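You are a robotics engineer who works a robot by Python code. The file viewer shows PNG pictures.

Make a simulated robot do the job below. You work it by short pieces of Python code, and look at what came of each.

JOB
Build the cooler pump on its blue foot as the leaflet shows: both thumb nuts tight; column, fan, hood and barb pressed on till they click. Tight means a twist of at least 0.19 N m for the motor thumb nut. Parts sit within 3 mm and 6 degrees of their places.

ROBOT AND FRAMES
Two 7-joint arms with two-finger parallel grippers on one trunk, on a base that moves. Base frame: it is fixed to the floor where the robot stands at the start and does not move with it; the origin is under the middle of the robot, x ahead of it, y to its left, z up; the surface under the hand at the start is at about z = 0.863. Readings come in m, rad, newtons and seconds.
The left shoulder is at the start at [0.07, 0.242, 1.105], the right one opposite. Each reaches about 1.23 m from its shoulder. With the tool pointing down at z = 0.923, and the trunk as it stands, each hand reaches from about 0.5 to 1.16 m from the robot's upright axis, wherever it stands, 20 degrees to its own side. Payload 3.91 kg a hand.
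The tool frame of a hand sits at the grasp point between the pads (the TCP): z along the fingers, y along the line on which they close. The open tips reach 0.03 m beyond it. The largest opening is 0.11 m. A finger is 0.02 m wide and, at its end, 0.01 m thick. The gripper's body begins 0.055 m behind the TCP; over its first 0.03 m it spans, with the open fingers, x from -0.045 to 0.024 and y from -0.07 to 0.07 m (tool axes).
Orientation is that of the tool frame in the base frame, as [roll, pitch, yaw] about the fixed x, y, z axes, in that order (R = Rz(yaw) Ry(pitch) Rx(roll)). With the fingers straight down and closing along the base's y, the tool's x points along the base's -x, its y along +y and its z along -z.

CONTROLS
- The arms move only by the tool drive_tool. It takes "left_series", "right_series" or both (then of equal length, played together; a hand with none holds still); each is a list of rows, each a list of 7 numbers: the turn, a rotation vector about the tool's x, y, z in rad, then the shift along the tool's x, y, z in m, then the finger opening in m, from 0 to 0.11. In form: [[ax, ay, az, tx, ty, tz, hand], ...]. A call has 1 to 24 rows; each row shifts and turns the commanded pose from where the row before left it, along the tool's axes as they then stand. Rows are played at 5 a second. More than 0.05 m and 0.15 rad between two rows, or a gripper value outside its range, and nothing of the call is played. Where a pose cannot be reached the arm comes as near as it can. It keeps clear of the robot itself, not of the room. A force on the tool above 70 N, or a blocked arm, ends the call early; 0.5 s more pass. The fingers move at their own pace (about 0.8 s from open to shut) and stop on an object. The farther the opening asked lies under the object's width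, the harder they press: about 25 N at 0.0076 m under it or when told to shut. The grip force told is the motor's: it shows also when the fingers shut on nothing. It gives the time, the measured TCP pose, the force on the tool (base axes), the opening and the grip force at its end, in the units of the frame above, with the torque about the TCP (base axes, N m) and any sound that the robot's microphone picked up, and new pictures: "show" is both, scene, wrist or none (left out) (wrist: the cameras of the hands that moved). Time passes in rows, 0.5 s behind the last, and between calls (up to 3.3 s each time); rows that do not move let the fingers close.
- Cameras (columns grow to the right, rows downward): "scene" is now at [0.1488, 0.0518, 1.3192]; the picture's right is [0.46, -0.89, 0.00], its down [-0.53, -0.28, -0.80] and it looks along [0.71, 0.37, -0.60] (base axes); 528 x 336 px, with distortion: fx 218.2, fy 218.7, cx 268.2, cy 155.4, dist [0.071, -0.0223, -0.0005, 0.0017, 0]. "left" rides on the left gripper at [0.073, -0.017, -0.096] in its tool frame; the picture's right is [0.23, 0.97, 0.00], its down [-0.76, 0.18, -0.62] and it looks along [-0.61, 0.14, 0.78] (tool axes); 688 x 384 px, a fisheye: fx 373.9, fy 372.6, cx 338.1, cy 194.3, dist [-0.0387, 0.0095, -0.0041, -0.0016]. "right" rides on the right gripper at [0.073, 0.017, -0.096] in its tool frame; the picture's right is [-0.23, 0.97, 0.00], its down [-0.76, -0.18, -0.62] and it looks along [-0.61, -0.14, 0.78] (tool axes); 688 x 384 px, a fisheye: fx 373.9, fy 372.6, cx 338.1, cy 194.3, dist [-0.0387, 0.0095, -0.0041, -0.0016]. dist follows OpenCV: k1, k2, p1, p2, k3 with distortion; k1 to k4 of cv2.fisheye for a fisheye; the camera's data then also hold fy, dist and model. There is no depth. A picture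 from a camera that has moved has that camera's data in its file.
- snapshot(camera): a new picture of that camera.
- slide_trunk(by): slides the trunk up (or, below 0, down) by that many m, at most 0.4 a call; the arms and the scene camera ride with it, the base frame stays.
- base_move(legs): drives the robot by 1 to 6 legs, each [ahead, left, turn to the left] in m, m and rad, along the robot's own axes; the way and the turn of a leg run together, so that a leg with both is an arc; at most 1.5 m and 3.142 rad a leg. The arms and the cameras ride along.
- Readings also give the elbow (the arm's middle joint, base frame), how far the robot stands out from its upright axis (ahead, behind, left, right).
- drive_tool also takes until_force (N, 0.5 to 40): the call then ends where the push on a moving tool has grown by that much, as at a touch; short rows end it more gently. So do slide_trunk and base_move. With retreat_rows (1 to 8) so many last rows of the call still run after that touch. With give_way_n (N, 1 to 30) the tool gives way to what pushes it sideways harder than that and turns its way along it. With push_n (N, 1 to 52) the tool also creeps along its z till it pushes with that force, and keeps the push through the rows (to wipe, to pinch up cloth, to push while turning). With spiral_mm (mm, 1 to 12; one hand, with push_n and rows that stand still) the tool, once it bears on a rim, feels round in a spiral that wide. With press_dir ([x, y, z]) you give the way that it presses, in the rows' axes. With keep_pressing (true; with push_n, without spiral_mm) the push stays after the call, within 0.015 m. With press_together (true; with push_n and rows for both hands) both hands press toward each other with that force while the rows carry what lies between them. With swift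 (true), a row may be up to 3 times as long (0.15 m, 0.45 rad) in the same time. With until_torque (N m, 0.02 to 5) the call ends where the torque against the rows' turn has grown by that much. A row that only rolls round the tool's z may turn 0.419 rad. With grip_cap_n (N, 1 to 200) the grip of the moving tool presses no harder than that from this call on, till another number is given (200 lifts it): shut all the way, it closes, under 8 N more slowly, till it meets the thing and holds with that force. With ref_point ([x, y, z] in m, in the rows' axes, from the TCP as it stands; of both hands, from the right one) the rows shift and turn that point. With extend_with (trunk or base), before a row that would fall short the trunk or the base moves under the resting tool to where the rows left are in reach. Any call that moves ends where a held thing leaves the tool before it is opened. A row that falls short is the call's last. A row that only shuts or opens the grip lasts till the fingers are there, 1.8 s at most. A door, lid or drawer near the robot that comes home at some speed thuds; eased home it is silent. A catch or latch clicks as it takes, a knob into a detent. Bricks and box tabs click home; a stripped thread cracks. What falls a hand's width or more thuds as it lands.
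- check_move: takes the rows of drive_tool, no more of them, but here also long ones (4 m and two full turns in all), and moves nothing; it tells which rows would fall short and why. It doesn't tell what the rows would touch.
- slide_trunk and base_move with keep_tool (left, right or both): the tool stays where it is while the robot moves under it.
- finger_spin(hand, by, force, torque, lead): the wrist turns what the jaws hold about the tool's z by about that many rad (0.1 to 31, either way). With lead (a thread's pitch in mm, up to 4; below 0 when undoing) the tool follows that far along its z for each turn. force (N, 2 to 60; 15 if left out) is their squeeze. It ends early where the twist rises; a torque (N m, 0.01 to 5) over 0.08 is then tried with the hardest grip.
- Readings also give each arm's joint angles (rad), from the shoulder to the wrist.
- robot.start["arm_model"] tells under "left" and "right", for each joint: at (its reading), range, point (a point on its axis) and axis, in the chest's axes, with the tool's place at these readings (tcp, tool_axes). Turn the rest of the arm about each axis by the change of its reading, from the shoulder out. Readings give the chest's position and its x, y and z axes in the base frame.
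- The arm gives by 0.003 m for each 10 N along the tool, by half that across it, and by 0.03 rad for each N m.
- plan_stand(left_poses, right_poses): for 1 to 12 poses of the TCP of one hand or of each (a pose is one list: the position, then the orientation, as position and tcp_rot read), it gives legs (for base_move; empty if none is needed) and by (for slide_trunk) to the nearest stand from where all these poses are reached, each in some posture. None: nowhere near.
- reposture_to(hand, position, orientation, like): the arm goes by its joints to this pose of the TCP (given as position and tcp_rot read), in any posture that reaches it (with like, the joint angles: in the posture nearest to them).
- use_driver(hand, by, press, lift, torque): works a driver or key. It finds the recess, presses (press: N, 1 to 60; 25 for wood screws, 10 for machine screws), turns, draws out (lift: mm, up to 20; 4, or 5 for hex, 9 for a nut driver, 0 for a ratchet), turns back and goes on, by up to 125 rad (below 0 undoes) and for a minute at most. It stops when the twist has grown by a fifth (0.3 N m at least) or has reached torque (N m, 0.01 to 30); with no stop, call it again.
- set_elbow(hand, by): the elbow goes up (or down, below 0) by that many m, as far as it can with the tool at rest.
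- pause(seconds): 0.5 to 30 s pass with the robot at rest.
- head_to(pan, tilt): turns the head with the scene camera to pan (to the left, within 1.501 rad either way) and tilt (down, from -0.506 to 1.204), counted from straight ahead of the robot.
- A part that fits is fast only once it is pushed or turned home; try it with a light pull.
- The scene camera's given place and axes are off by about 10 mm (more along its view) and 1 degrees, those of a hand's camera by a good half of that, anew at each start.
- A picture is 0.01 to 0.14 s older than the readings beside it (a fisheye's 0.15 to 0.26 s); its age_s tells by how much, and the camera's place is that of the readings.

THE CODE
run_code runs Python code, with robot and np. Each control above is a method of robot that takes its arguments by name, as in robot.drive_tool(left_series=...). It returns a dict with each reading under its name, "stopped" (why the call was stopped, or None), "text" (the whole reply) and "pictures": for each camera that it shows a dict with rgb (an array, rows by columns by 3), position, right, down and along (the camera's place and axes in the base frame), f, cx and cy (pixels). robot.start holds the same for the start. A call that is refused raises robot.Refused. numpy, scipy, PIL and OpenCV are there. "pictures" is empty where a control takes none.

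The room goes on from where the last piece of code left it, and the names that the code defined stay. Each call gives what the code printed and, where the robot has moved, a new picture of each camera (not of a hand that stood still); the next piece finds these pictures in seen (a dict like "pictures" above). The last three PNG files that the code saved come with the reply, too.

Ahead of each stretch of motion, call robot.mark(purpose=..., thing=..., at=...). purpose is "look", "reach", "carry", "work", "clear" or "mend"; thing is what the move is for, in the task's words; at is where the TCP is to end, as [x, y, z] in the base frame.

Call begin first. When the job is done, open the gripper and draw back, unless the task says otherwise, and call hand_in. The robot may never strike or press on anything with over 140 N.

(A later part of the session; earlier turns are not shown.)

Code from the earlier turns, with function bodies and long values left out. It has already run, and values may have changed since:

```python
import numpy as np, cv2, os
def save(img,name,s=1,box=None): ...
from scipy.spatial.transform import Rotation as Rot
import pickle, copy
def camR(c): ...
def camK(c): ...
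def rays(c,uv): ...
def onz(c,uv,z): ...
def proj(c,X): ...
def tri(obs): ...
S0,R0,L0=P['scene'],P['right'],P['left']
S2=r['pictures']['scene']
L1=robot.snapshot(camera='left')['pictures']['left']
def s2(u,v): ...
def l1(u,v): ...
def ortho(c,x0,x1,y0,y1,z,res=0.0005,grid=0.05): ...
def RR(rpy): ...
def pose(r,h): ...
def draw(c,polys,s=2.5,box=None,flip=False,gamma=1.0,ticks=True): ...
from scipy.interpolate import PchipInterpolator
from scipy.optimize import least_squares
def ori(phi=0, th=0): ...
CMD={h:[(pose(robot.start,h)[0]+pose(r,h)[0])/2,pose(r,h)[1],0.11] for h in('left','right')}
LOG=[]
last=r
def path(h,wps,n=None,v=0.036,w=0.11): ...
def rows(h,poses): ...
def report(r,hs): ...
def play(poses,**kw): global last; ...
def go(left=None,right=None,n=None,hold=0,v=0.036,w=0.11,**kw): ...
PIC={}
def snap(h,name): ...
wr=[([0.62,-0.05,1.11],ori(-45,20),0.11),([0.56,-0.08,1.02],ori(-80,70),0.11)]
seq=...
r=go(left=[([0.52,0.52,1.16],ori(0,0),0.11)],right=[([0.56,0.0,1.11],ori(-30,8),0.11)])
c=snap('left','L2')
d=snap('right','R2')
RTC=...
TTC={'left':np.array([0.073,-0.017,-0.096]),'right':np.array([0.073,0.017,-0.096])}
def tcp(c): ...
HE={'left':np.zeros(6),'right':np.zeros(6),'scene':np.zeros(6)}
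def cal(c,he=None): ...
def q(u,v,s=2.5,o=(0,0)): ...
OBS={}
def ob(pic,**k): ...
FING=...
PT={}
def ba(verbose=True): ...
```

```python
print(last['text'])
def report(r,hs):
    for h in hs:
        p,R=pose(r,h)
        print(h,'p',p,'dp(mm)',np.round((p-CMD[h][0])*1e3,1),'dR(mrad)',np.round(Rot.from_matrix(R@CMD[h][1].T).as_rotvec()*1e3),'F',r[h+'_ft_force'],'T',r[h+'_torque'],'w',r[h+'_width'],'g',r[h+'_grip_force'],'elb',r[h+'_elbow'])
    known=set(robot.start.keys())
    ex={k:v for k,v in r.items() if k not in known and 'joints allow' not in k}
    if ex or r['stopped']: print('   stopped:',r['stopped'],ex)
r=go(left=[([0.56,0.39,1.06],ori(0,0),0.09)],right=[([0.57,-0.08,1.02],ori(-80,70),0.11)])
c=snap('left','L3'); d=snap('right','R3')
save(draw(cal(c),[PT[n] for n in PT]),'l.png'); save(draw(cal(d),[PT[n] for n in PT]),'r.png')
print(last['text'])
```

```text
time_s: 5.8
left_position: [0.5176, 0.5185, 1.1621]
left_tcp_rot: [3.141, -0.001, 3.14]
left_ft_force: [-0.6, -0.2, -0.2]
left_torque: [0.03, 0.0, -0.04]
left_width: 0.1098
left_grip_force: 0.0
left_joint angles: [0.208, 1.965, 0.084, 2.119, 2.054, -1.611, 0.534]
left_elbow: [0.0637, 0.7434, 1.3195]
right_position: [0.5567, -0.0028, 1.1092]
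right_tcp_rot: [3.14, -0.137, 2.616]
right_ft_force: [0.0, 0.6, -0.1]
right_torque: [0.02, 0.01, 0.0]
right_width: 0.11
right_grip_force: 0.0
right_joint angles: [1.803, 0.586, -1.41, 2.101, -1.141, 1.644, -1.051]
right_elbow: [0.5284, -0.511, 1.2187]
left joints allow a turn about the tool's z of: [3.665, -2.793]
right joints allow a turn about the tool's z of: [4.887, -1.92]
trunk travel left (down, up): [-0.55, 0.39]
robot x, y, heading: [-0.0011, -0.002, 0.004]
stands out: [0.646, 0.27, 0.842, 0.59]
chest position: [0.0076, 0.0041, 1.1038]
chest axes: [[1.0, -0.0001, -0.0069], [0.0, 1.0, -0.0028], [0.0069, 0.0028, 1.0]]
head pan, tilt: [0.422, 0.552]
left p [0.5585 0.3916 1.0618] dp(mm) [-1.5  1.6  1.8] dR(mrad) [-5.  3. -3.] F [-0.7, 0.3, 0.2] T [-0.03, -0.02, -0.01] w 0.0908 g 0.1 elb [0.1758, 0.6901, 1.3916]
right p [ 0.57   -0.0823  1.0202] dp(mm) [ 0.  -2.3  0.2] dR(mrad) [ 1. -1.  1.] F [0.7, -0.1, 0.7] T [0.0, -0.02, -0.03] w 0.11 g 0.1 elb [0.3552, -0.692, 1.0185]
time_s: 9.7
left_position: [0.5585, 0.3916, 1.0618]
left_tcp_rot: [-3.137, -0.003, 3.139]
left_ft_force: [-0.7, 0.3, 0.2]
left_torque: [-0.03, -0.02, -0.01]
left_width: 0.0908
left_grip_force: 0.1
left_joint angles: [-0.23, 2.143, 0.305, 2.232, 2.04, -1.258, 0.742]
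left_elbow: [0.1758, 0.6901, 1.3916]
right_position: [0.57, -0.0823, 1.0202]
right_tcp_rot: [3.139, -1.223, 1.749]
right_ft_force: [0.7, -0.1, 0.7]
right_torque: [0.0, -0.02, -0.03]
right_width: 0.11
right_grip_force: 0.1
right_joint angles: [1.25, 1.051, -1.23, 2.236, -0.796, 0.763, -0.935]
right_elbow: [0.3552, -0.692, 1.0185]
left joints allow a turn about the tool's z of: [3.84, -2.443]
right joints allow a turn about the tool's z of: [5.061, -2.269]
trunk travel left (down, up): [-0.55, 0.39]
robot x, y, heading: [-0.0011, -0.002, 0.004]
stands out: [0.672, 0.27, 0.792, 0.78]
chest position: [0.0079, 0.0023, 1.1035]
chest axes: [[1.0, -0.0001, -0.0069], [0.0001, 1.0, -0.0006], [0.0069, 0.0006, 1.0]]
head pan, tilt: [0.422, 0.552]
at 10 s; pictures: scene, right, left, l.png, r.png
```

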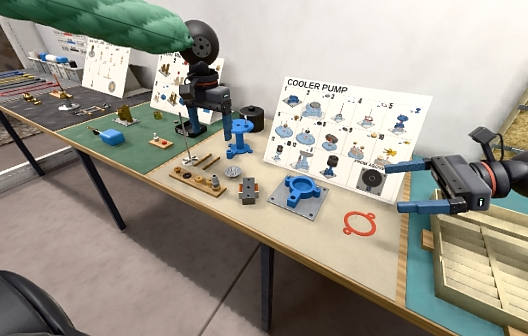

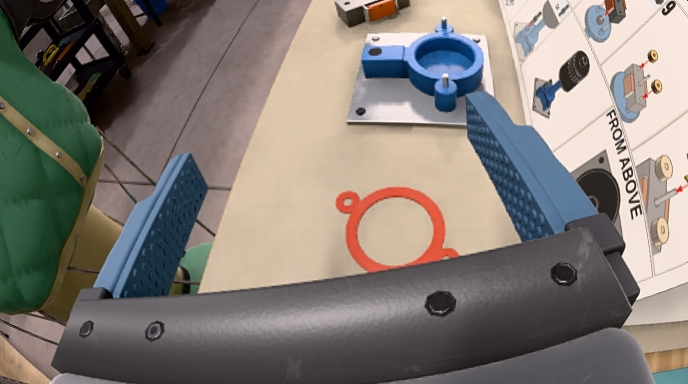

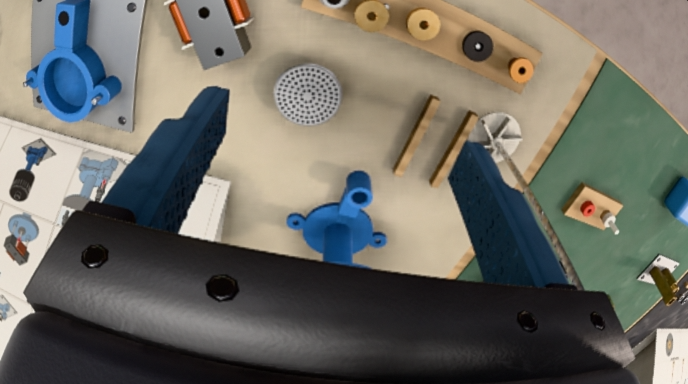

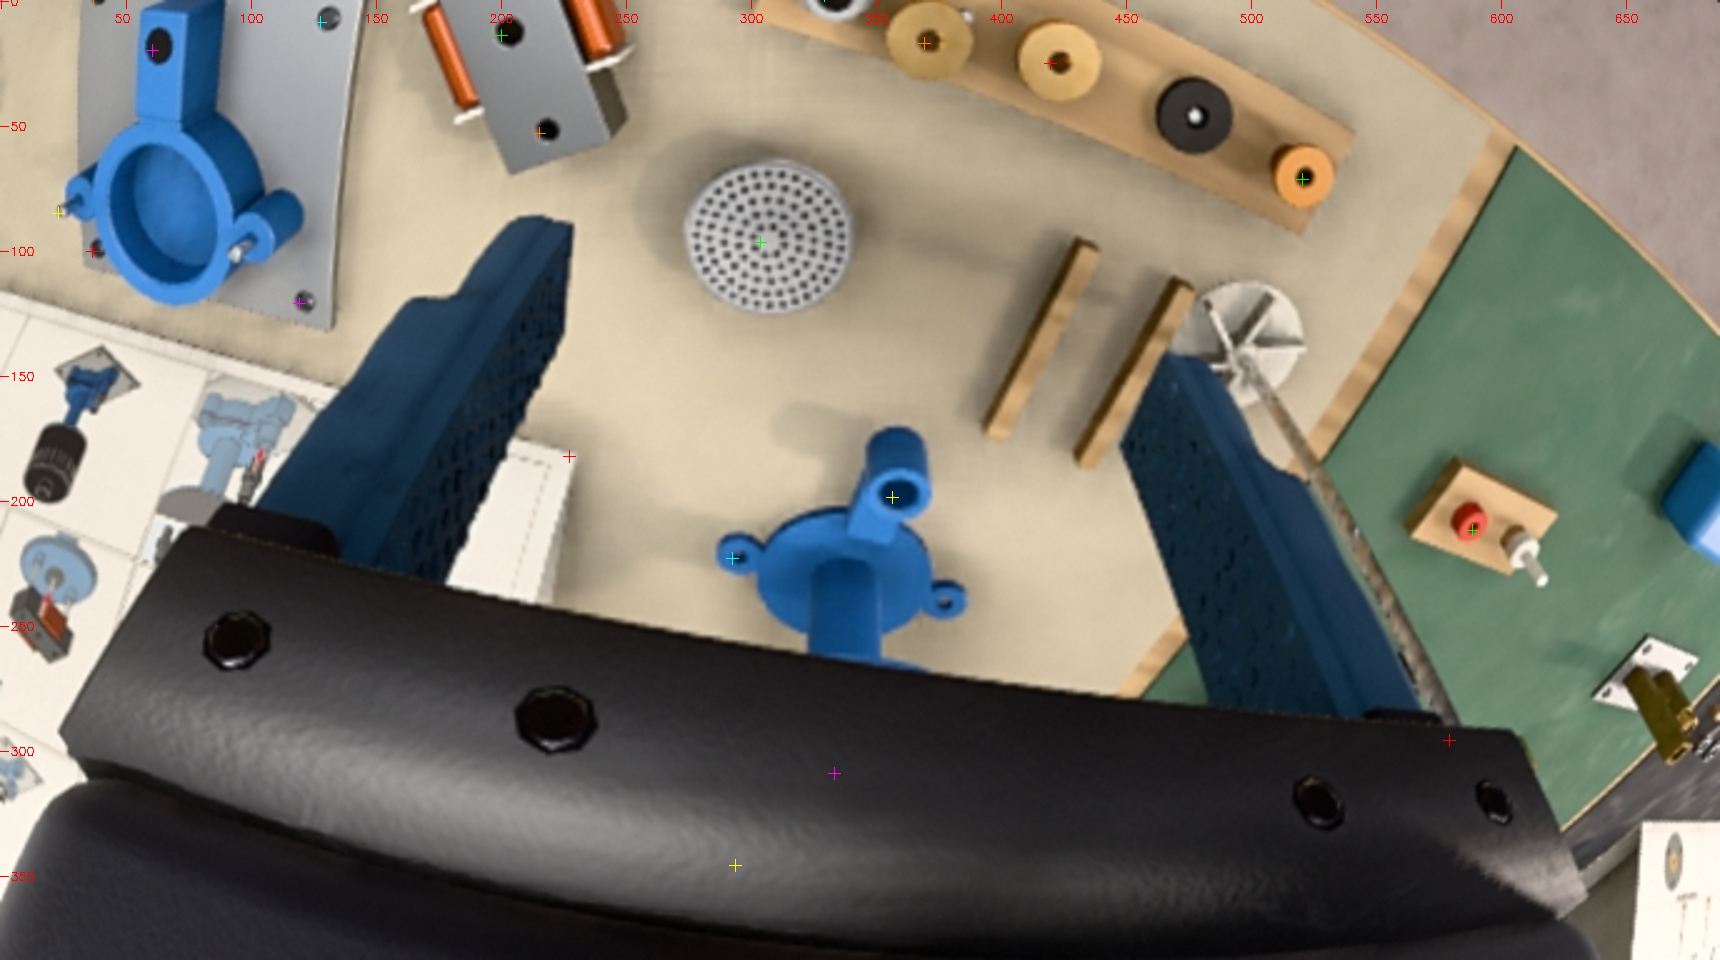

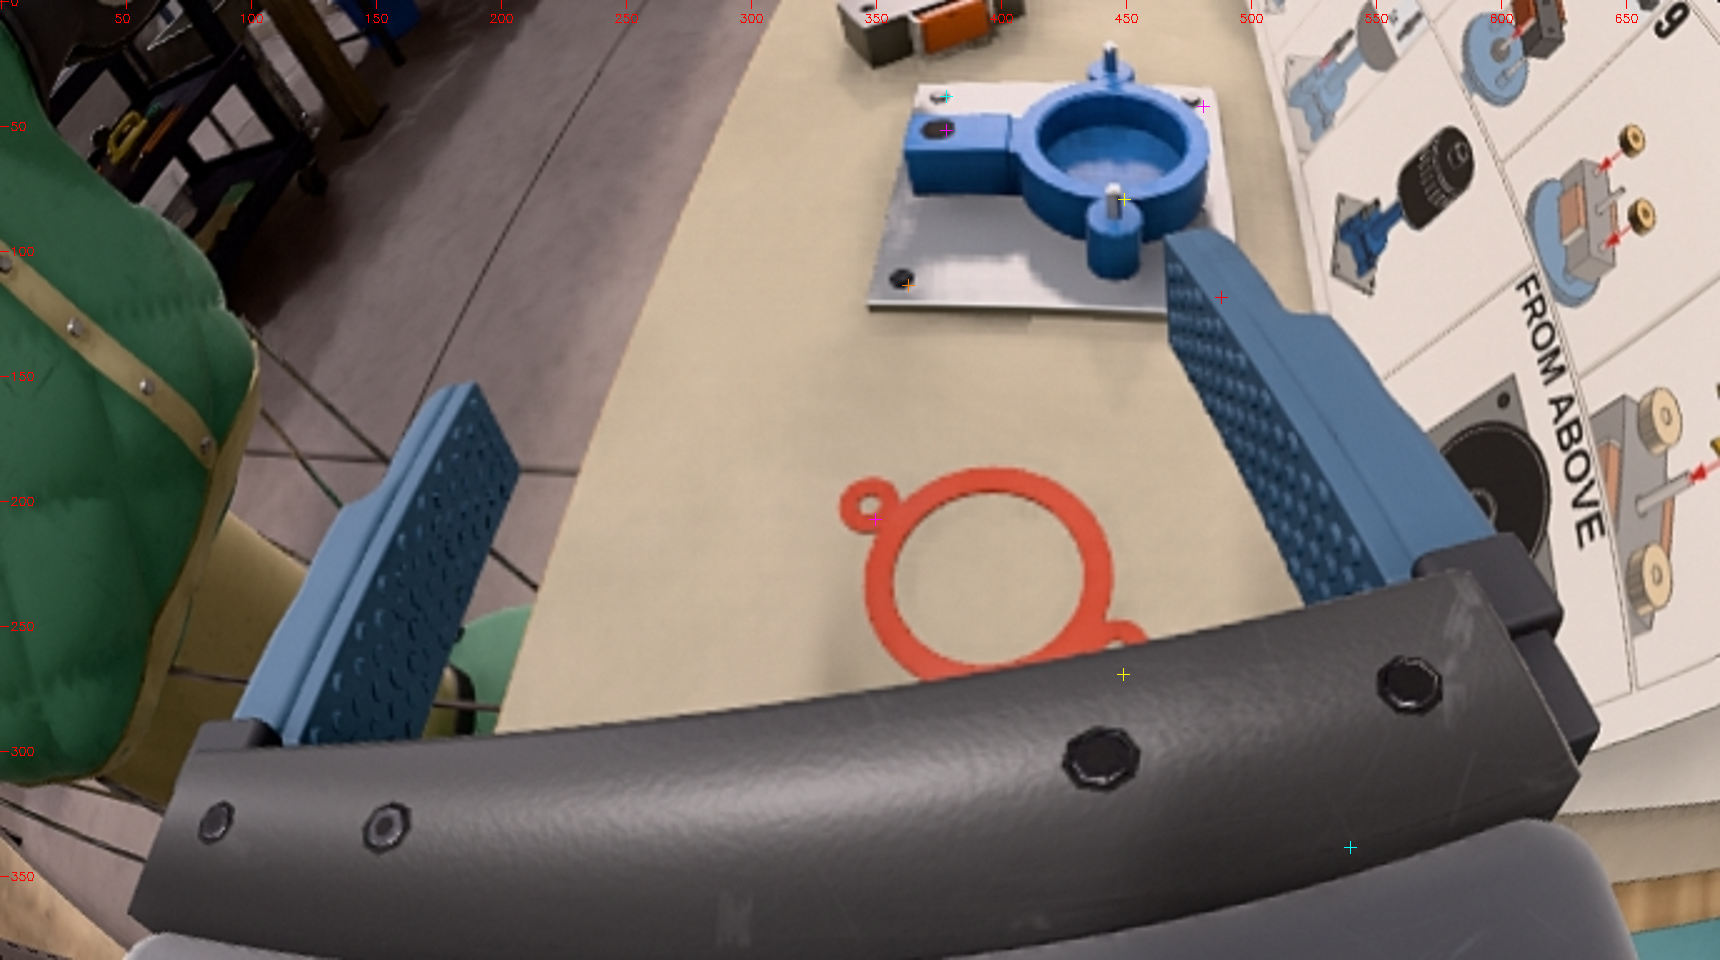

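```python
ob('L3',str_c=q(769,239),col_sock=q(899,494),col_earR=q(737,556),col_earL=q(946,602),mot_far=q(547,130),mot_c=q(509,32),red=q(1471,526),pl_FL=q(305,301),pl_NL=q(328,18),pl_FR=q(97,248),foot_out=q(158,46),pinR=q(61,211),pinL=q(235,255),nut1=q(929,41),nut2=q(1060,63),sling=q(1195,116),bush=q(1306,177),leafL=q(576,453))
ob('L2',col_earL=q(671,483))
ob('R3',gas_N=q(870,505),pl_NR=q(902,279),pl_NL=q(939,97),pl_FL=q(1193,100),foot_out=q(937,129),pinR=q(1113,191),pinL=q(1110,47))
FING+=[('L3',q(574,226),1,-1),('L3',q(565,330),-1,-1),('L3',q(1167,352),1,1),('L3',q(1121,445),-1,1)]
DP={}; FP=np.array([0.011,0.03]); EDG={}; CIR={}
def cal(c,he=None,dp=None):
    if isinstance(c,str): c=PIC[c]
    he=(he or HE)[c['hand']]; R=camR(c); d=dict(c)
    Rt=R if c['hand']=='scene' else R@RTC[c['hand']].T
    d['position']=c['position']+Rt@he[:3]; R2=R@Rot.from_rotvec(he[3:]).as_matrix()
    e=(DP if dp is None else dp).get(c.get('name'))
    if e is not None: d['position']=d['position']+e[:3]; R2=Rot.from_rotvec(e[3:]).as_matrix()@R2
    d['right'],d['down'],d['along']=R2.T; return d
def ba(verbose=True,sp=0.0004,sr=0.001):
    global FP
    names=[n for n in OBS if len(OBS[n])>1]
    pics=sorted({p for n in names for p in OBS[n]}); k0=20+6*len(pics)
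    x0=np.r_[HE['left'],HE['right'],HE['scene'],FP,np.zeros(6*len(pics)),np.concatenate([tri([(cal(p),uv) for p,uv in OBS[n].items()])[0] for n in names])]
    idx={p:[i for i,n in enumerate(names) if p in OBS[n]] for p in pics}; UV={p:np.array([OBS[names[i]][p] for i in idx[p]]) for p in pics}
    fp=sorted({a[0] for a in FING}); T={p:tcp(PIC[p]) for p in fp}
    def f(x,lab=None):
        he={'left':x[:6],'right':x[6:12],'scene':x[12:18]}; dp={p:x[20+6*i:26+6*i] for i,p in enumerate(pics)}; res=[]; X=x[k0:].reshape(-1,3)
        for p in pics:
            e=proj(cal(p,he,dp),X[idx[p]])-UV[p]; res.append(e.ravel()/0.35)
            if lab is not None: lab+=[(names[i],p,np.round(a,1)) for i,a in zip(idx[p],e)]
            res.append(dp[p]/np.array([sp]*3+[sr]*3))
        for p in fp:
            t,R=T[p]; F=[a for a in FING if a[0]==p]
            e=proj(cal(p,he,{}),t+np.array([[sx*x[18],sy*PIC[p]['w']/2,x[19]] for _,_,sx,sy in F])@R.T)-np.array([a[1] for a in F]); res.append(e.ravel()/1.0)
            if lab is not None: lab+=[('fing',p,np.round(a,1)) for a in e]
        sg=np.array([.005]*3+[.012]*3)
        res+= [x[:6]/sg,x[6:12]/sg,x[12:18]/sg/3,(x[18:20]-[.01,.03])/[.002,.0007]]
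        return np.concatenate(res)
    s=least_squares(f,x0,loss='soft_l1',f_scale=2,x_scale=0.001); x=s.x
    HE.update(left=x[:6],right=x[6:12],scene=x[12:18]); FP=x[18:20]
    for i,p in enumerate(pics): DP[p]=x[20+6*i:26+6*i]
    for i,n in enumerate(names): PT[n]=x[k0+3*i:k0+3+3*i]
    lab=[]; f(x,lab)
    print(HE,FP); print('cost',s.cost)
    if verbose:
        for p in pics: print(p,np.round(DP[p]*1e3,1))
        for n in names+['fing']: print(n,PT.get(n),[(p,list(map(float,e))) for a,p,e in lab if a==n and np.abs(e).max()>0.5])
ba()
```

```text
{'left': array([-0.0074, -0.0005,  0.0033,  0.0022, -0.0074, -0.0028]), 'right': array([-0.0034,  0.0024,  0.0022, -0.0003,  0.0119,  0.0035]), 'scene': array([-0.0045,  0.014 , -0.0071, -0.0324,  0.0166, -0.007 ])} [0.0091 0.0292]
cost 47.06812004099791
L1 [-0.1 -0.1  0.2 -0.9  0.2 -0.2]
L2 [-0.2  0.4 -0.6  0.8  1.1 -0.1]
L3 [ 0.1 -0.4  0.8  0.1 -1.2 -0.1]
R1 [ 0.1  0.1 -0.1  0.2 -0.2 -1.2]
R2 [-0.2  0.5 -0.3 -0.1  0.6  2.5]
R3 [ 0.2 -0.3  0.1 -0.1 -0.1 -0.9]
S2 [ 0. -0. -0.  0.  0.  0.]
shaft_top [0.6175 0.5492 1.0475] []
str_c [0.6143 0.371  0.8786] []
col_hole [0.765  0.4294 0.9663] []
col_sock [0.6964 0.4349 0.891 ] []
col_earR [0.7601 0.3834 0.8701] [('L1', [-0.7, 0.0])]
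mot_far [0.5857 0.2976 0.8894] []
leafL [0.7235 0.3119 0.8683] []
red [0.662  0.7083 0.8795] [('L2', [-0.6, -0.0])]
pl_FL [0.6724 0.1949 0.8701] []
studR [0.7617 0.3973 1.0113] []
pl_NL [0.5595 0.207  0.8697] []
pl_NR [0.5477 0.0923 0.8701] []
pl_FR [0.6596 0.0798 0.8714] []
mot_c [0.5559 0.2819 0.8886] []
foot_out [0.5633 0.1487 0.8955] []
pinR [0.6253 0.0957 0.9049] [('L2', [-0.5, 0.7])]
pinL [0.6359 0.1873 0.9049] [('R3', [0.7, -0.3])]
barb [0.5248 0.3733 0.9239] []
nut1 [0.5378 0.4034 0.8858] []
nut2 [0.5338 0.442  0.8847] []
sling [0.5379 0.492  0.8758] []
bush [0.5419 0.5318 0.8876] []
gas_N [ 0.5413 -0.0001  0.8656] []
gas_F [ 0.6165 -0.0513  0.8645] []
leafR [ 0.6811 -0.1047  0.8659] []
col_earL [0.7684 0.4762 0.8683] []
fing None [('L1', [0.6, 0.1]), ('L1', [0.6, -0.6]), ('L3', [0.0, 1.1]), ('L3', [-1.5, -0.1]), ('L3', [-0.2, -0.6]), ('R1', [-0.9, 0.4])]
at 10 s; pictures: none, as the robot has not moved
```

```python
from scipy.ndimage import map_coordinates, gaussian_filter1d
def circ(c,r,n=90,a0=0,a1=360):
    a=np.radians(np.linspace(a0,a1,n)); return np.array(c,float)+r*np.c_[np.cos(a),np.sin(a),0*a]
def edges(c,cen,r,arcs=((0,360),),band=3.0,thr=4,step=4):
    out=[]; img=c['rgb'].astype(float); H,W=img.shape[:2]
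    for a0,a1 in arcs:
        for a in np.radians(np.arange(a0,a1,step)):
            u=proj(c,np.array(cen)+r*np.array([[np.cos(b),np.sin(b),0] for b in(a-.01,a,a+.01)]))
            t=u[2]-u[0]; t/=np.linalg.norm(t)+1e-12; nn=np.array([-t[1],t[0]]); s=np.arange(-band-1,band+1.01,0.2)
            pts=u[1]+s[:,None]*nn
            if pts.min()<1 or pts[:,0].max()>W-2 or pts[:,1].max()>H-2: continue
            pr=np.mean([np.stack([map_coordinates(img[...,k],(pts+o*t).T[::-1],order=1) for k in range(3)],1) for o in(-.7,0,.7)],0)
            g=gaussian_filter1d(pr,2.5,axis=0,order=1)*5
            lum=g@np.array([.3,.59,.11]); g=np.sqrt(lum**2+0.15*((g-lum[:,None])**2).sum(1))
            i=5+np.argmax(g[5:-5])
            if g[i]>thr and 5<i<len(s)-6:
                dd=0.5*(g[i-1]-g[i+1])/(g[i-1]-2*g[i]+g[i+1]-1e-9); out.append(u[1]+(s[i]+0.2*dd)*nn)
    return np.array(out).reshape(-1,2)
def fitc(views,cen,r,fixz=None,fixr=False,band=3.0,it=3,pr=True,thr=4):
    # views: list of pic or (pic,arcs)
    V=[(cal(v),((0,360),)) if isinstance(v,str) else (cal(v[0]),v[1]) for v in views]
    if fixz is None: fixz=len(V)==1
    x=np.r_[cen,r].astype(float); x00=x.copy()
    for k in range(it):
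        E=[edges(c,x[:3],x[3],a,band if k==0 else max(1.2,band/(k+1)),thr) for c,a in V]
        def f(x):
            o=[(np.linalg.norm(onz(c,e,x[2]).reshape(-1,3)[:,:2]-x[:2],axis=1)-x[3])*1e3 for (c,a),e in zip(V,E) if len(e)]
            return np.concatenate(o+[[(x[2]-x00[2])*(1e6 if fixz else 10),(x[3]-x00[3])*(1e6 if fixr else 10)]])
        s=least_squares(f,x,loss='cauchy',f_scale=0.4 if k==0 else 0.2,x_scale=1e-3); x=s.x
    if pr: print([v if isinstance(v,str) else v[0] for v in views],np.round(x*1e3,2),'n',[len(e) for e in E],'med',round(float(np.median(np.abs(s.fun))),2))
    return x
def tile(ims,name,cols=None):
    cols=cols or len(ims); h=max(i.shape[0] for i in ims); w=max(i.shape[1] for i in ims); R=-(-len(ims)//cols)
    o=np.zeros((R*h,cols*w,3),np.uint8)
    for k,i in enumerate(ims): o[k//cols*h:k//cols*h+i.shape[0],k%cols*w:k%cols*w+i.shape[1]]=i
    save(o,name)
def zoom(p,X,polys=(),half=60,size=800,gamma=1.0):
    c=cal(p); u,v=np.round(proj(c,X)).astype(int)
    return draw(c,polys,s=size/(2*half),box=(int(u-half),int(v-half),int(u+half),int(v+half)),gamma=gamma)
st=fitc(['L1','L3'],PT['str_c'],0.025); fitc(['L3'],PT['str_c'],0.025)
F0=np.r_[(PT['pinR']+PT['pinL'])[:2]/2,0.8955]
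fi=fitc(['L2','L3','R2','R3'],F0,0.027)
for p in ['L2','L3','R2','R3']: fitc([p],fi[:3],fi[3])
G0=(PT['gas_N']+PT['gas_F'])/2
gi=fitc(['R2',('R3',((-20,220),))],G0,0.028); go_=fitc(['R2',('R3',((-10,120),(170,210)))],G0,0.036)
im_=fitc(['L1','L2'],[0.6175,0.5492,0.866],0.025)
tile([zoom('L3',st[:3],[circ(st[:3],st[3])],45),zoom('L1',st[:3],[circ(st[:3],st[3])],30),zoom('S2',st[:3],[circ(st[:3],st[3]),circ([st[0],st[1],0.863],st[3])],18),zoom('R3',fi[:3],[circ(fi[:3],fi[3]),circ(fi[:3]-[0,0,0.02],fi[3])],60)],'a.png',2)
S3=snap('scene','S3'); save(draw(S3,[],s=9,box=(255,70,440,210)),'s.png')
```

```text
['L1', 'L3'] [614.67 370.91 878.45  26.37] n [60, 71] med 0.16
['L3'] [614.77 371.09 878.59  24.32] n [90] med 0.09
['L2', 'L3', 'R2', 'R3'] [630.37 141.46 892.2   28.95] n [90, 90, 56, 76] med 0.31
['L2'] [630.78 141.09 892.2   28.87] n [90] med 0.14
['L3'] [630.47 141.66 892.2   28.89] n [90] med 0.12
['R2'] [630.02 140.85 892.2   29.12] n [67] med 0.13
['R3'] [630.11 142.25 892.2   29.33] n [82] med 0.38
['R2', 'R3'] [578.69 -25.48 865.14  28.51] n [90, 59] med 0.23
['R2', 'R3'] [578.53 -25.32 866.53  37.51] n [82, 40] med 0.2
['L1', 'L2'] [618.16 548.27 864.3   28.1 ] n [86, 84] med 0.23
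at 10 s; pictures: a.png, s.png
```

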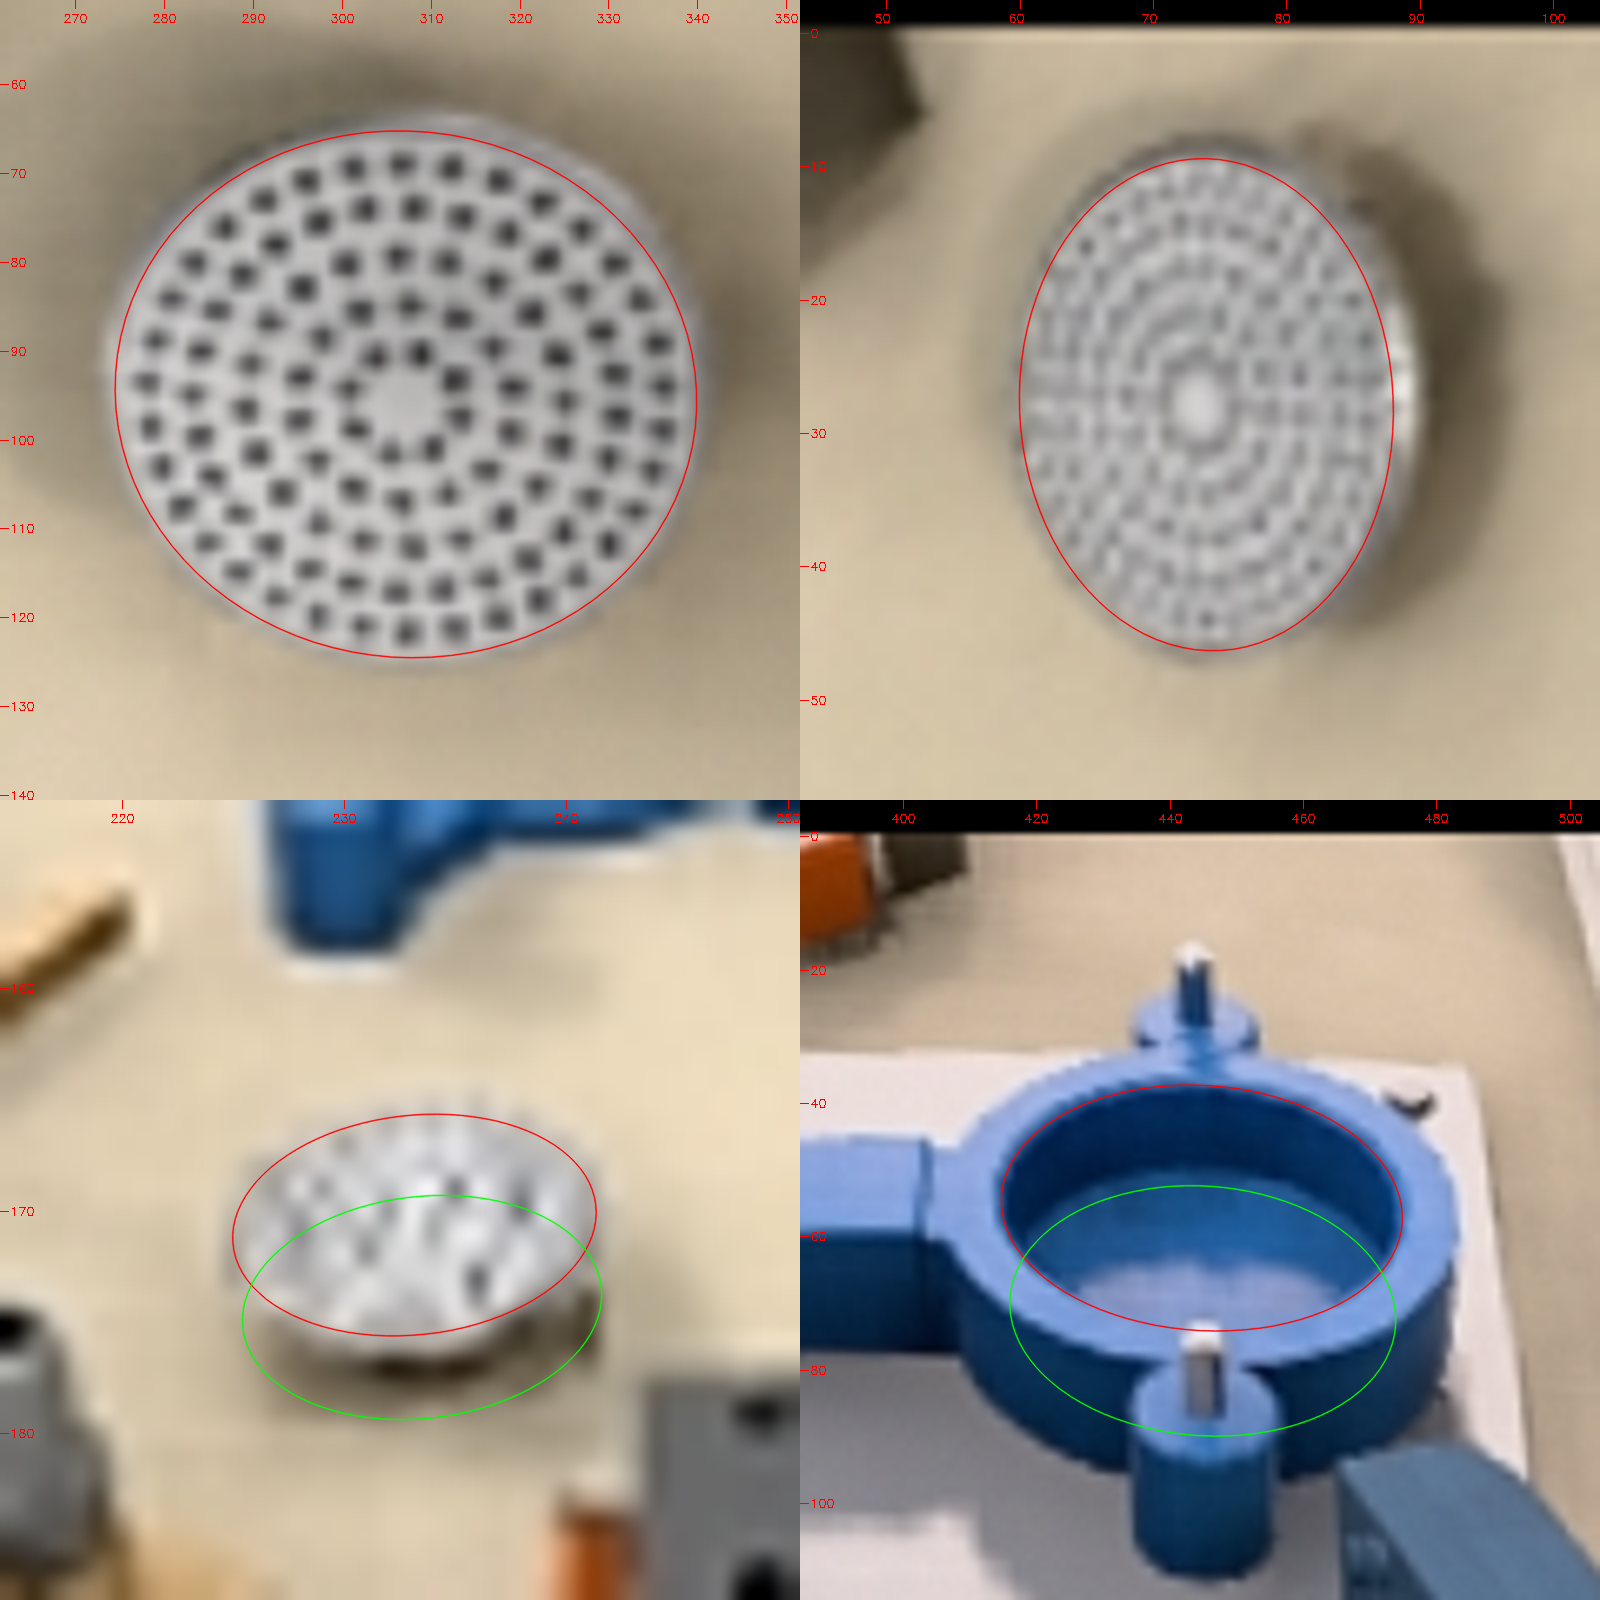

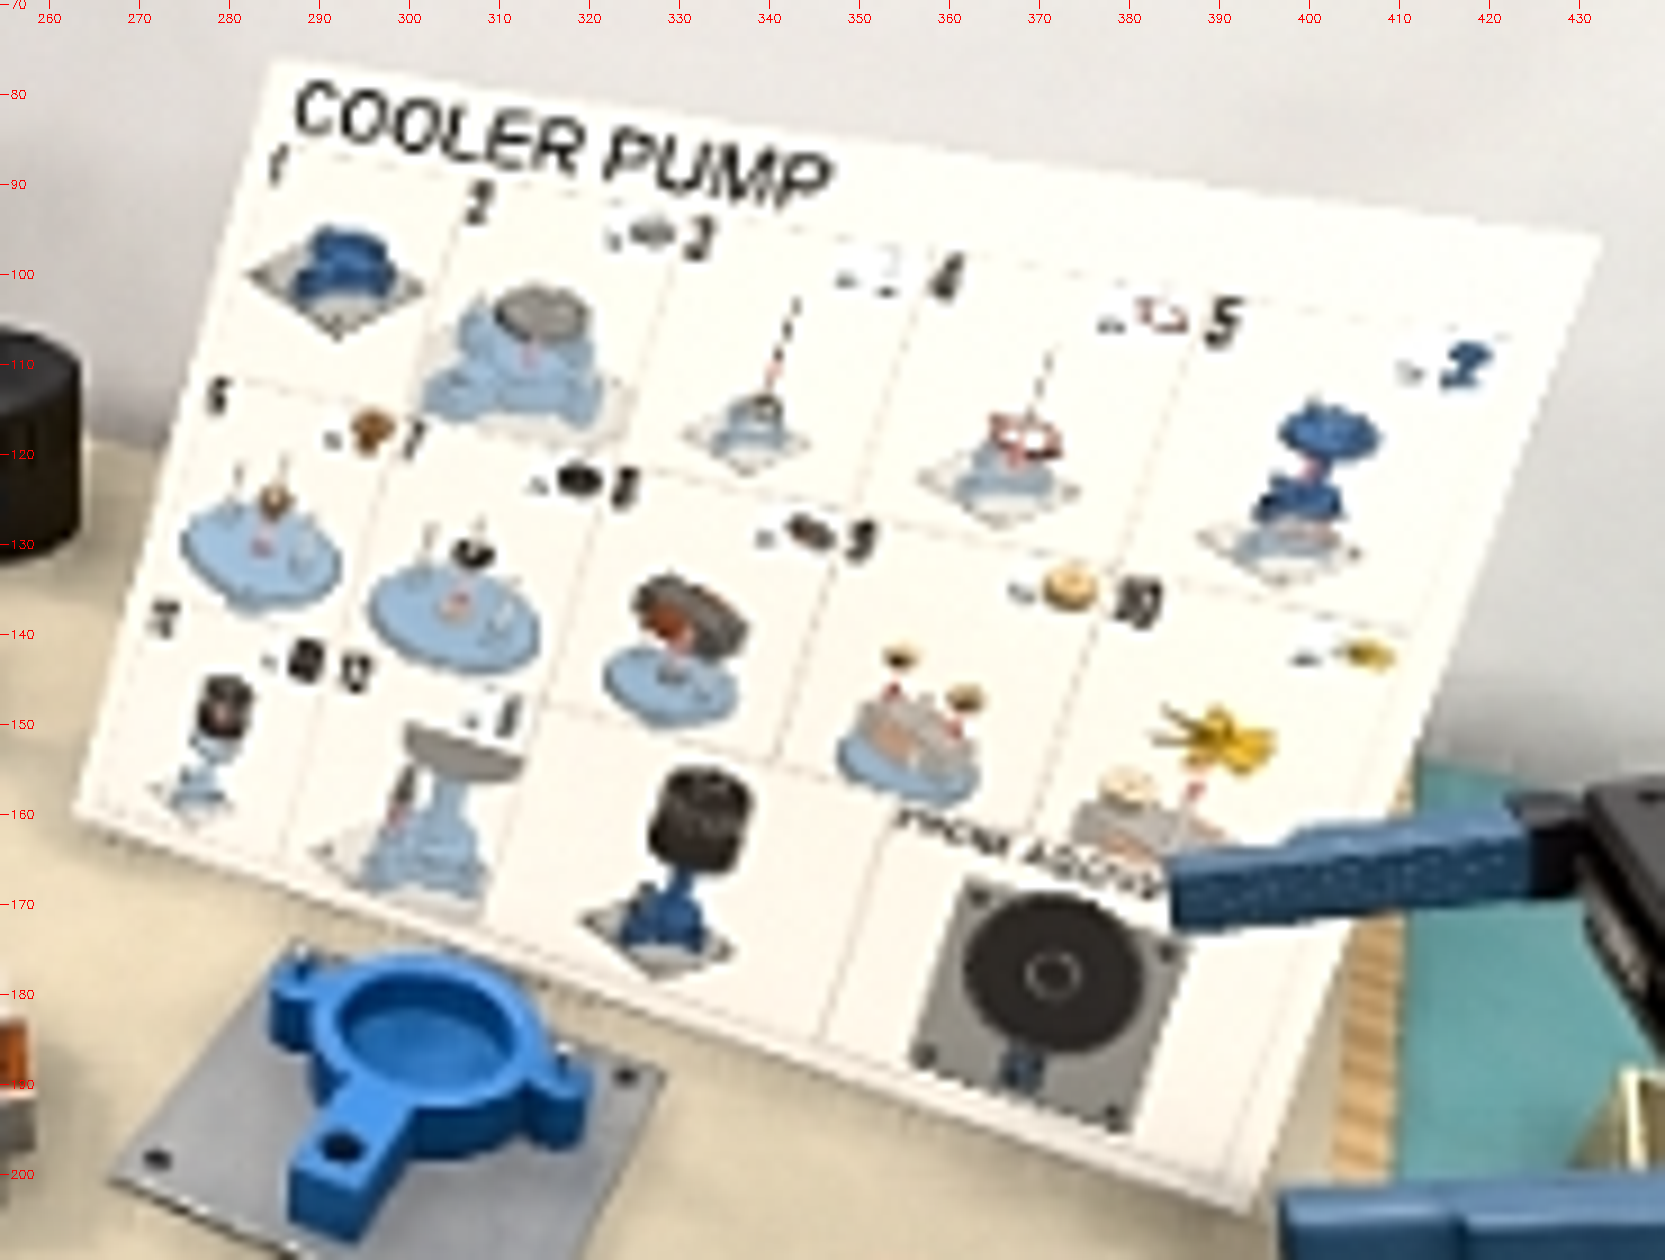

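```python
def now(h):
    c=robot.snapshot(camera=h)['pictures'][h]; c['hand']=h; return tcp(c)
def comp(h,wps,rot=True):
    p,R=now(h); dp=p-CMD[h][0]; dR=R@CMD[h][1].T if rot else np.eye(3)
    return [(None if a is None else np.array(a,float)-dp,None if b is None else dR.T@b,g) for a,b,g in wps]
D=ori(0,0)
r=go(left=comp('left',[([0.6145,0.371,0.925],D,0.07)]),hold=1,v=0.03)
c=snap('left','L4'); print(tcp(c)[0])
save(draw(cal(c),[circ(st[:3],0.028),st[:3],PT['col_sock'],PT['leafL'],PT['pinL'],PT['pl_FL']],gamma=0.7),'l.png')
```

```text
left p [0.6136 0.3718 0.9242] dp(mm) [-2.2  0.2  0.7] dR(mrad) [-0. -1.  6.] F [0.5, -0.1, 0.0] T [-0.02, -0.02, 0.02] w 0.0708 g 0.0 elb [0.2836, 0.6586, 1.3801]
[0.6142 0.3701 0.9252]
at 11 s; pictures: scene, left, l.png
```

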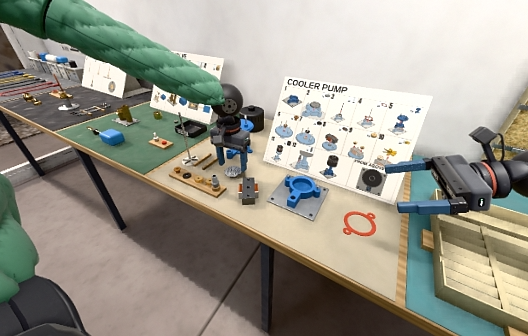

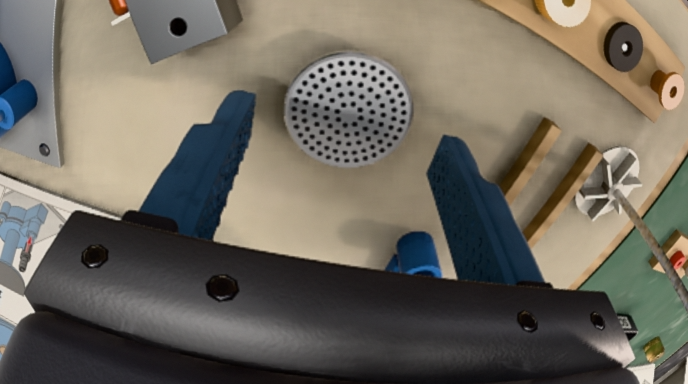

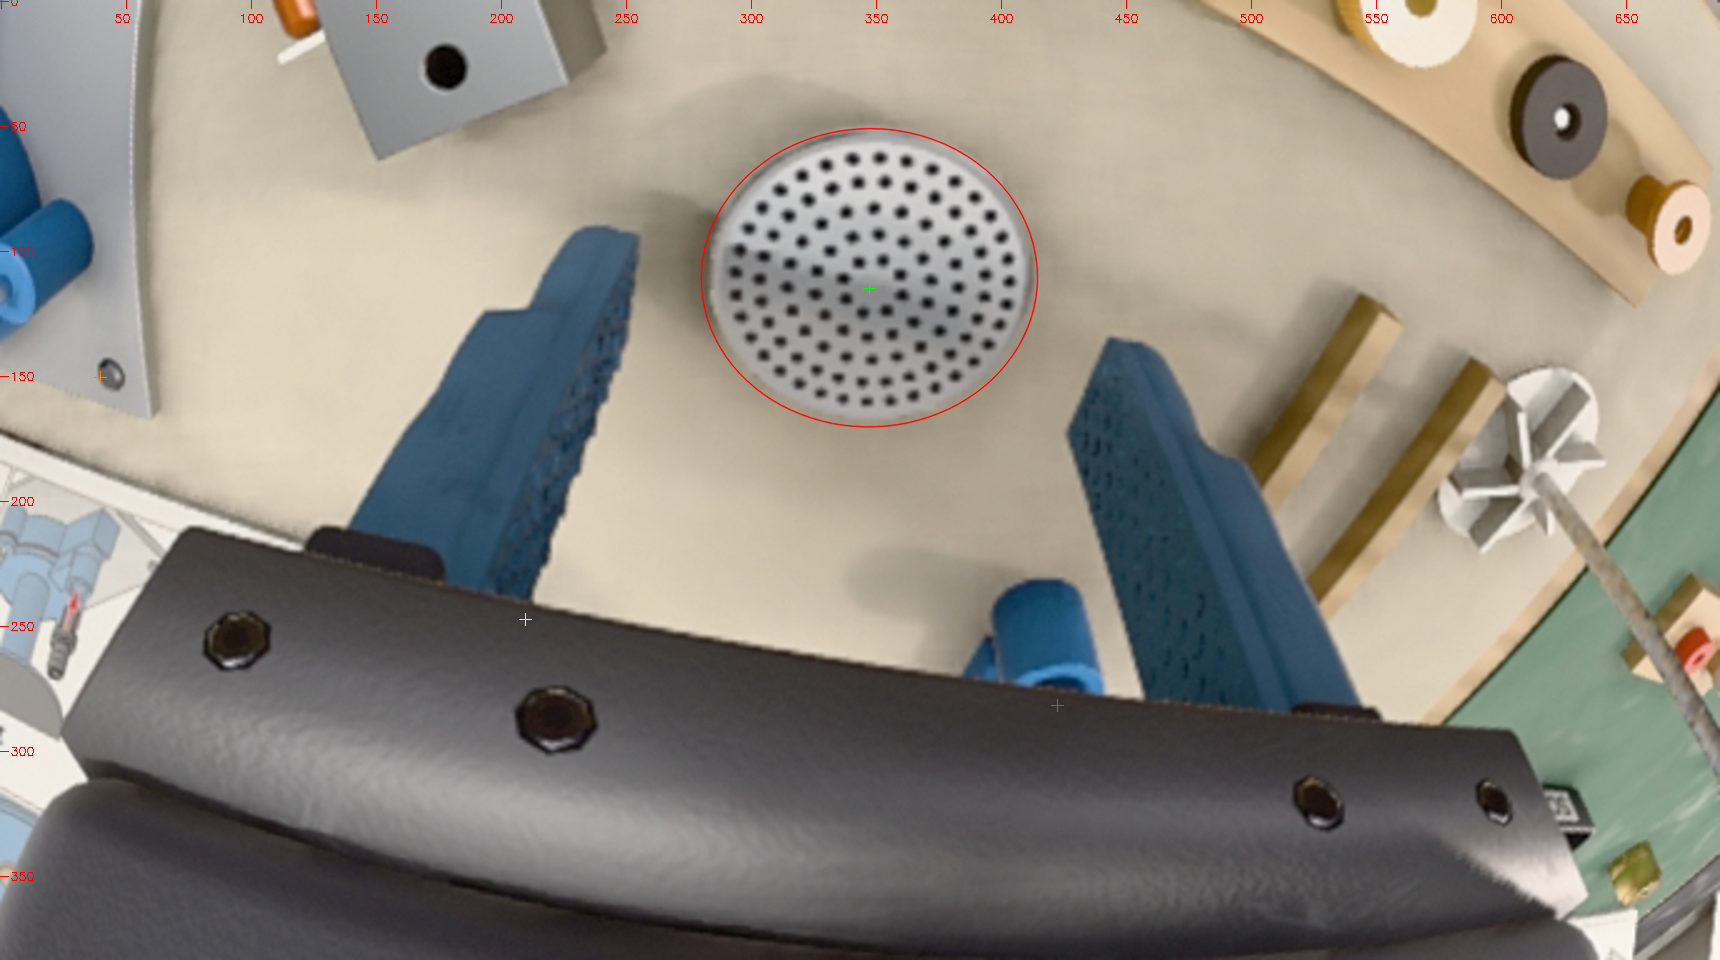

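```python
ob('L4',mot_far=q(446,67),pl_FL=q(111,374),sling=q(1562,118),bush=q(1683,230),red=q(1698,653),pl_cFL=q(152,417),mot_c1=q(380,160),mot_c2=q(568,84),bd_c=q(1641,305),st1=q(1385,309),st2=q(1498,378))
ob('L3',pl_cFL=q(328,330),mot_c1=q(511,174),mot_c2=q(613,139),bd_c=q(1300,235),st1=q(1086,243),st2=q(1186,283))
ob('L2',pl_cFL=q(217,273),mot_c1=q(313,154),mot_c2=q(375,124),bd_c=q(902,150))
ob('R2',pl_cFL=q(1430,91)); ob('R3',pl_cFL=q(1212,89))
def dots(p,X,rad):
    c=cal(p); u=proj(c,X); g=c['rgb'].astype(float).mean(2); from scipy.ndimage import gaussian_filter,minimum_filter
    s=rad/45; dg=gaussian_filter(g,s)-gaussian_filter(g,2*s)
    ys,xs=np.where((dg==minimum_filter(dg,3))&(dg<-8)); o=[]
    for y,x in zip(ys,xs):
        if 2<y<380 and 2<x<685 and np.hypot(x-u[0],y-u[1])<rad:
            dx=0.5*(dg[y,x-1]-dg[y,x+1])/(dg[y,x-1]-2*dg[y,x]+dg[y,x+1]); dy=0.5*(dg[y-1,x]-dg[y+1,x])/(dg[y-1,x]-2*dg[y,x]+dg[y+1,x]); o.append((x+dx,y+dy))
    o=np.array(o); W=onz(c,o,X[2]); k=np.linalg.norm(W-X,axis=1)<0.0235
    return o[k],W[k]
a,A=dots('L3',PT['str_c'],33); b,B=dots('L4',PT['str_c'],63); print(len(a),len(b),A.mean(0),B.mean(0))
j=np.argmin(np.linalg.norm((A-A.mean(0))[:,None]-(B-B.mean(0))[None],axis=2),1)
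outer=[i for i in np.argsort(np.arctan2(*(A-A.mean(0)).T[:2])) if np.linalg.norm(A[i]-A.mean(0))>0.02]
for k,i in enumerate(outer[::6]): ob('L3',**{'sd%d'%k:a[i]}); ob('L4',**{'sd%d'%k:b[j[i]]})
ob('L3',str_c=proj(cal('L3'),A.mean(0))); ob('L4',str_c=proj(cal('L4'),B.mean(0)))
FING+=[('L4',q(639,236),1,-1),('L4',q(1109,338),1,1),('L4',q(1066,435),-1,1)]
ba(sp=0.0005,sr=0.002)
st=fitc([('L4',((-90,90),))],PT['str_c'],0.0265); fitc(['L4'],PT['str_c'],0.0243)
tile([zoom('L4',st[:3],[circ(st[:3],st[3],90,-90,90),circ(st[:3],st[3],90,150,170),circ(st[:3]-[0,0,.003],st[3],90,190,210)],75,1200)],'a.png')
```

```text
91 104 [0.6122 0.371  0.8786] [0.6142 0.3713 0.8786]
{'left': array([-0.0072, -0.0008,  0.0033, -0.0002, -0.0055, -0.0031]), 'right': array([-0.0033,  0.0024,  0.0021, -0.0021,  0.0113,  0.005 ]), 'scene': array([-0.0038,  0.0159, -0.0071, -0.0298,  0.0156, -0.0085])} [0.0092 0.0288]
cost 134.9463631857958
L1 [-0.2  0.1  0.2 -0.9  1.1  0.2]
L2 [ 0.   0.5 -1.   0.9  1.7  0.1]
L3 [ 0.5 -1.   0.1  1.8 -1.4  0.6]
L4 [-0.8  0.2  2.6 -0.7 -1.  -2. ]
R1 [ 0.  -0.  -0.1 -0.1 -0.1 -2.7]
R2 [ 0.   0.5 -0.6 -0.3  1.   4.7]
R3 [ 0.3 -0.6  0.2 -0.3 -0.9 -4.4]
S2 [-0.  0. -0.  0.  0.  0.]
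shaft_top [0.6178 0.5497 1.0473] []
str_c [0.615  0.3717 0.8782] [('L3', [0.0, 2.4])]
col_hole [0.7657 0.4302 0.966 ] []
col_sock [0.6975 0.4355 0.8903] []
col_earR [0.7615 0.3841 0.8691] [('L1', [-0.6, 0.1])]
mot_far [0.5862 0.2986 0.8884] [('L2', [0.6, -0.4]), ('L3', [1.0, -0.3]), ('L4', [-0.7, 0.4])]
leafL [0.7246 0.3124 0.8675] []
red [0.662  0.7093 0.8794] [('L4', [-0.3, 1.2])]
pl_FL [0.6738 0.1949 0.8687] [('R3', [-0.6, 0.0])]
studR [0.7624 0.398  1.011 ] []
pl_NL [0.5608 0.2072 0.8683] []
pl_NR [0.5487 0.0924 0.8688] []
pl_FR [0.661  0.0799 0.8698] []
mot_c [0.557  0.2819 0.8871] []
foot_out [0.5644 0.1489 0.8943] []
pinR [0.6265 0.0958 0.9035] [('L2', [-0.5, 0.6])]
pinL [0.6373 0.1873 0.9036] []
barb [0.5255 0.3737 0.9227] []
nut1 [0.5388 0.4037 0.8842] []
nut2 [0.5346 0.4425 0.8832] []
sling [0.5386 0.4927 0.8742] []
bush [0.5428 0.5328 0.8855] []
gas_N [ 0.5419 -0.0005  0.8649] []
gas_F [ 0.6173 -0.0516  0.8642] []
leafR [ 0.6811 -0.1043  0.8672] []
col_earL [0.7697 0.4771 0.8678] []
pl_cFL [0.6861 0.2053 0.8675] [('L3', [0.7, -0.2]), ('R2', [-0.7, -0.7])]
mot_c1 [0.6038 0.2868 0.8862] [('L2', [1.0, 0.0])]
mot_c2 [0.5879 0.3177 0.8838] []
bd_c [0.5654 0.5494 0.8716] [('L3', [0.9, -0.6])]
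st1 [0.5938 0.4741 0.8706] []
st2 [0.5981 0.5144 0.8715] [('L3', [-0.1, 0.9])]
sd0 [0.6153 0.3486 0.8736] [('L3', [-0.6, 4.3])]
sd1 [0.5909 0.3667 0.8826] []
sd2 [0.6001 0.3896 0.8801] []
sd3 [0.6243 0.3923 0.8801] []
sd4 [0.6249 0.3692 0.8993] [('L3', [-1.2, 1.0])]
sd5 [0.6066 0.3513 0.9131] [('L3', [-0.8, 0.5])]
fing None [('L1', [0.1, 0.6]), ('L3', [-0.1, 1.4]), ('L3', [-1.3, 0.1]), ('L4', [0.8, 0.3]), ('L4', [-0.8, -0.3]), ('L4', [-0.0, -1.2]), ('R1', [-0.8, -0.0])]
['L4'] [615.2  371.16 878.16  26.95] n [43] med 0.19
['L4'] [615.27 371.77 878.16  24.25] n [76] med 0.1
at 11 s; pictures: a.png
```

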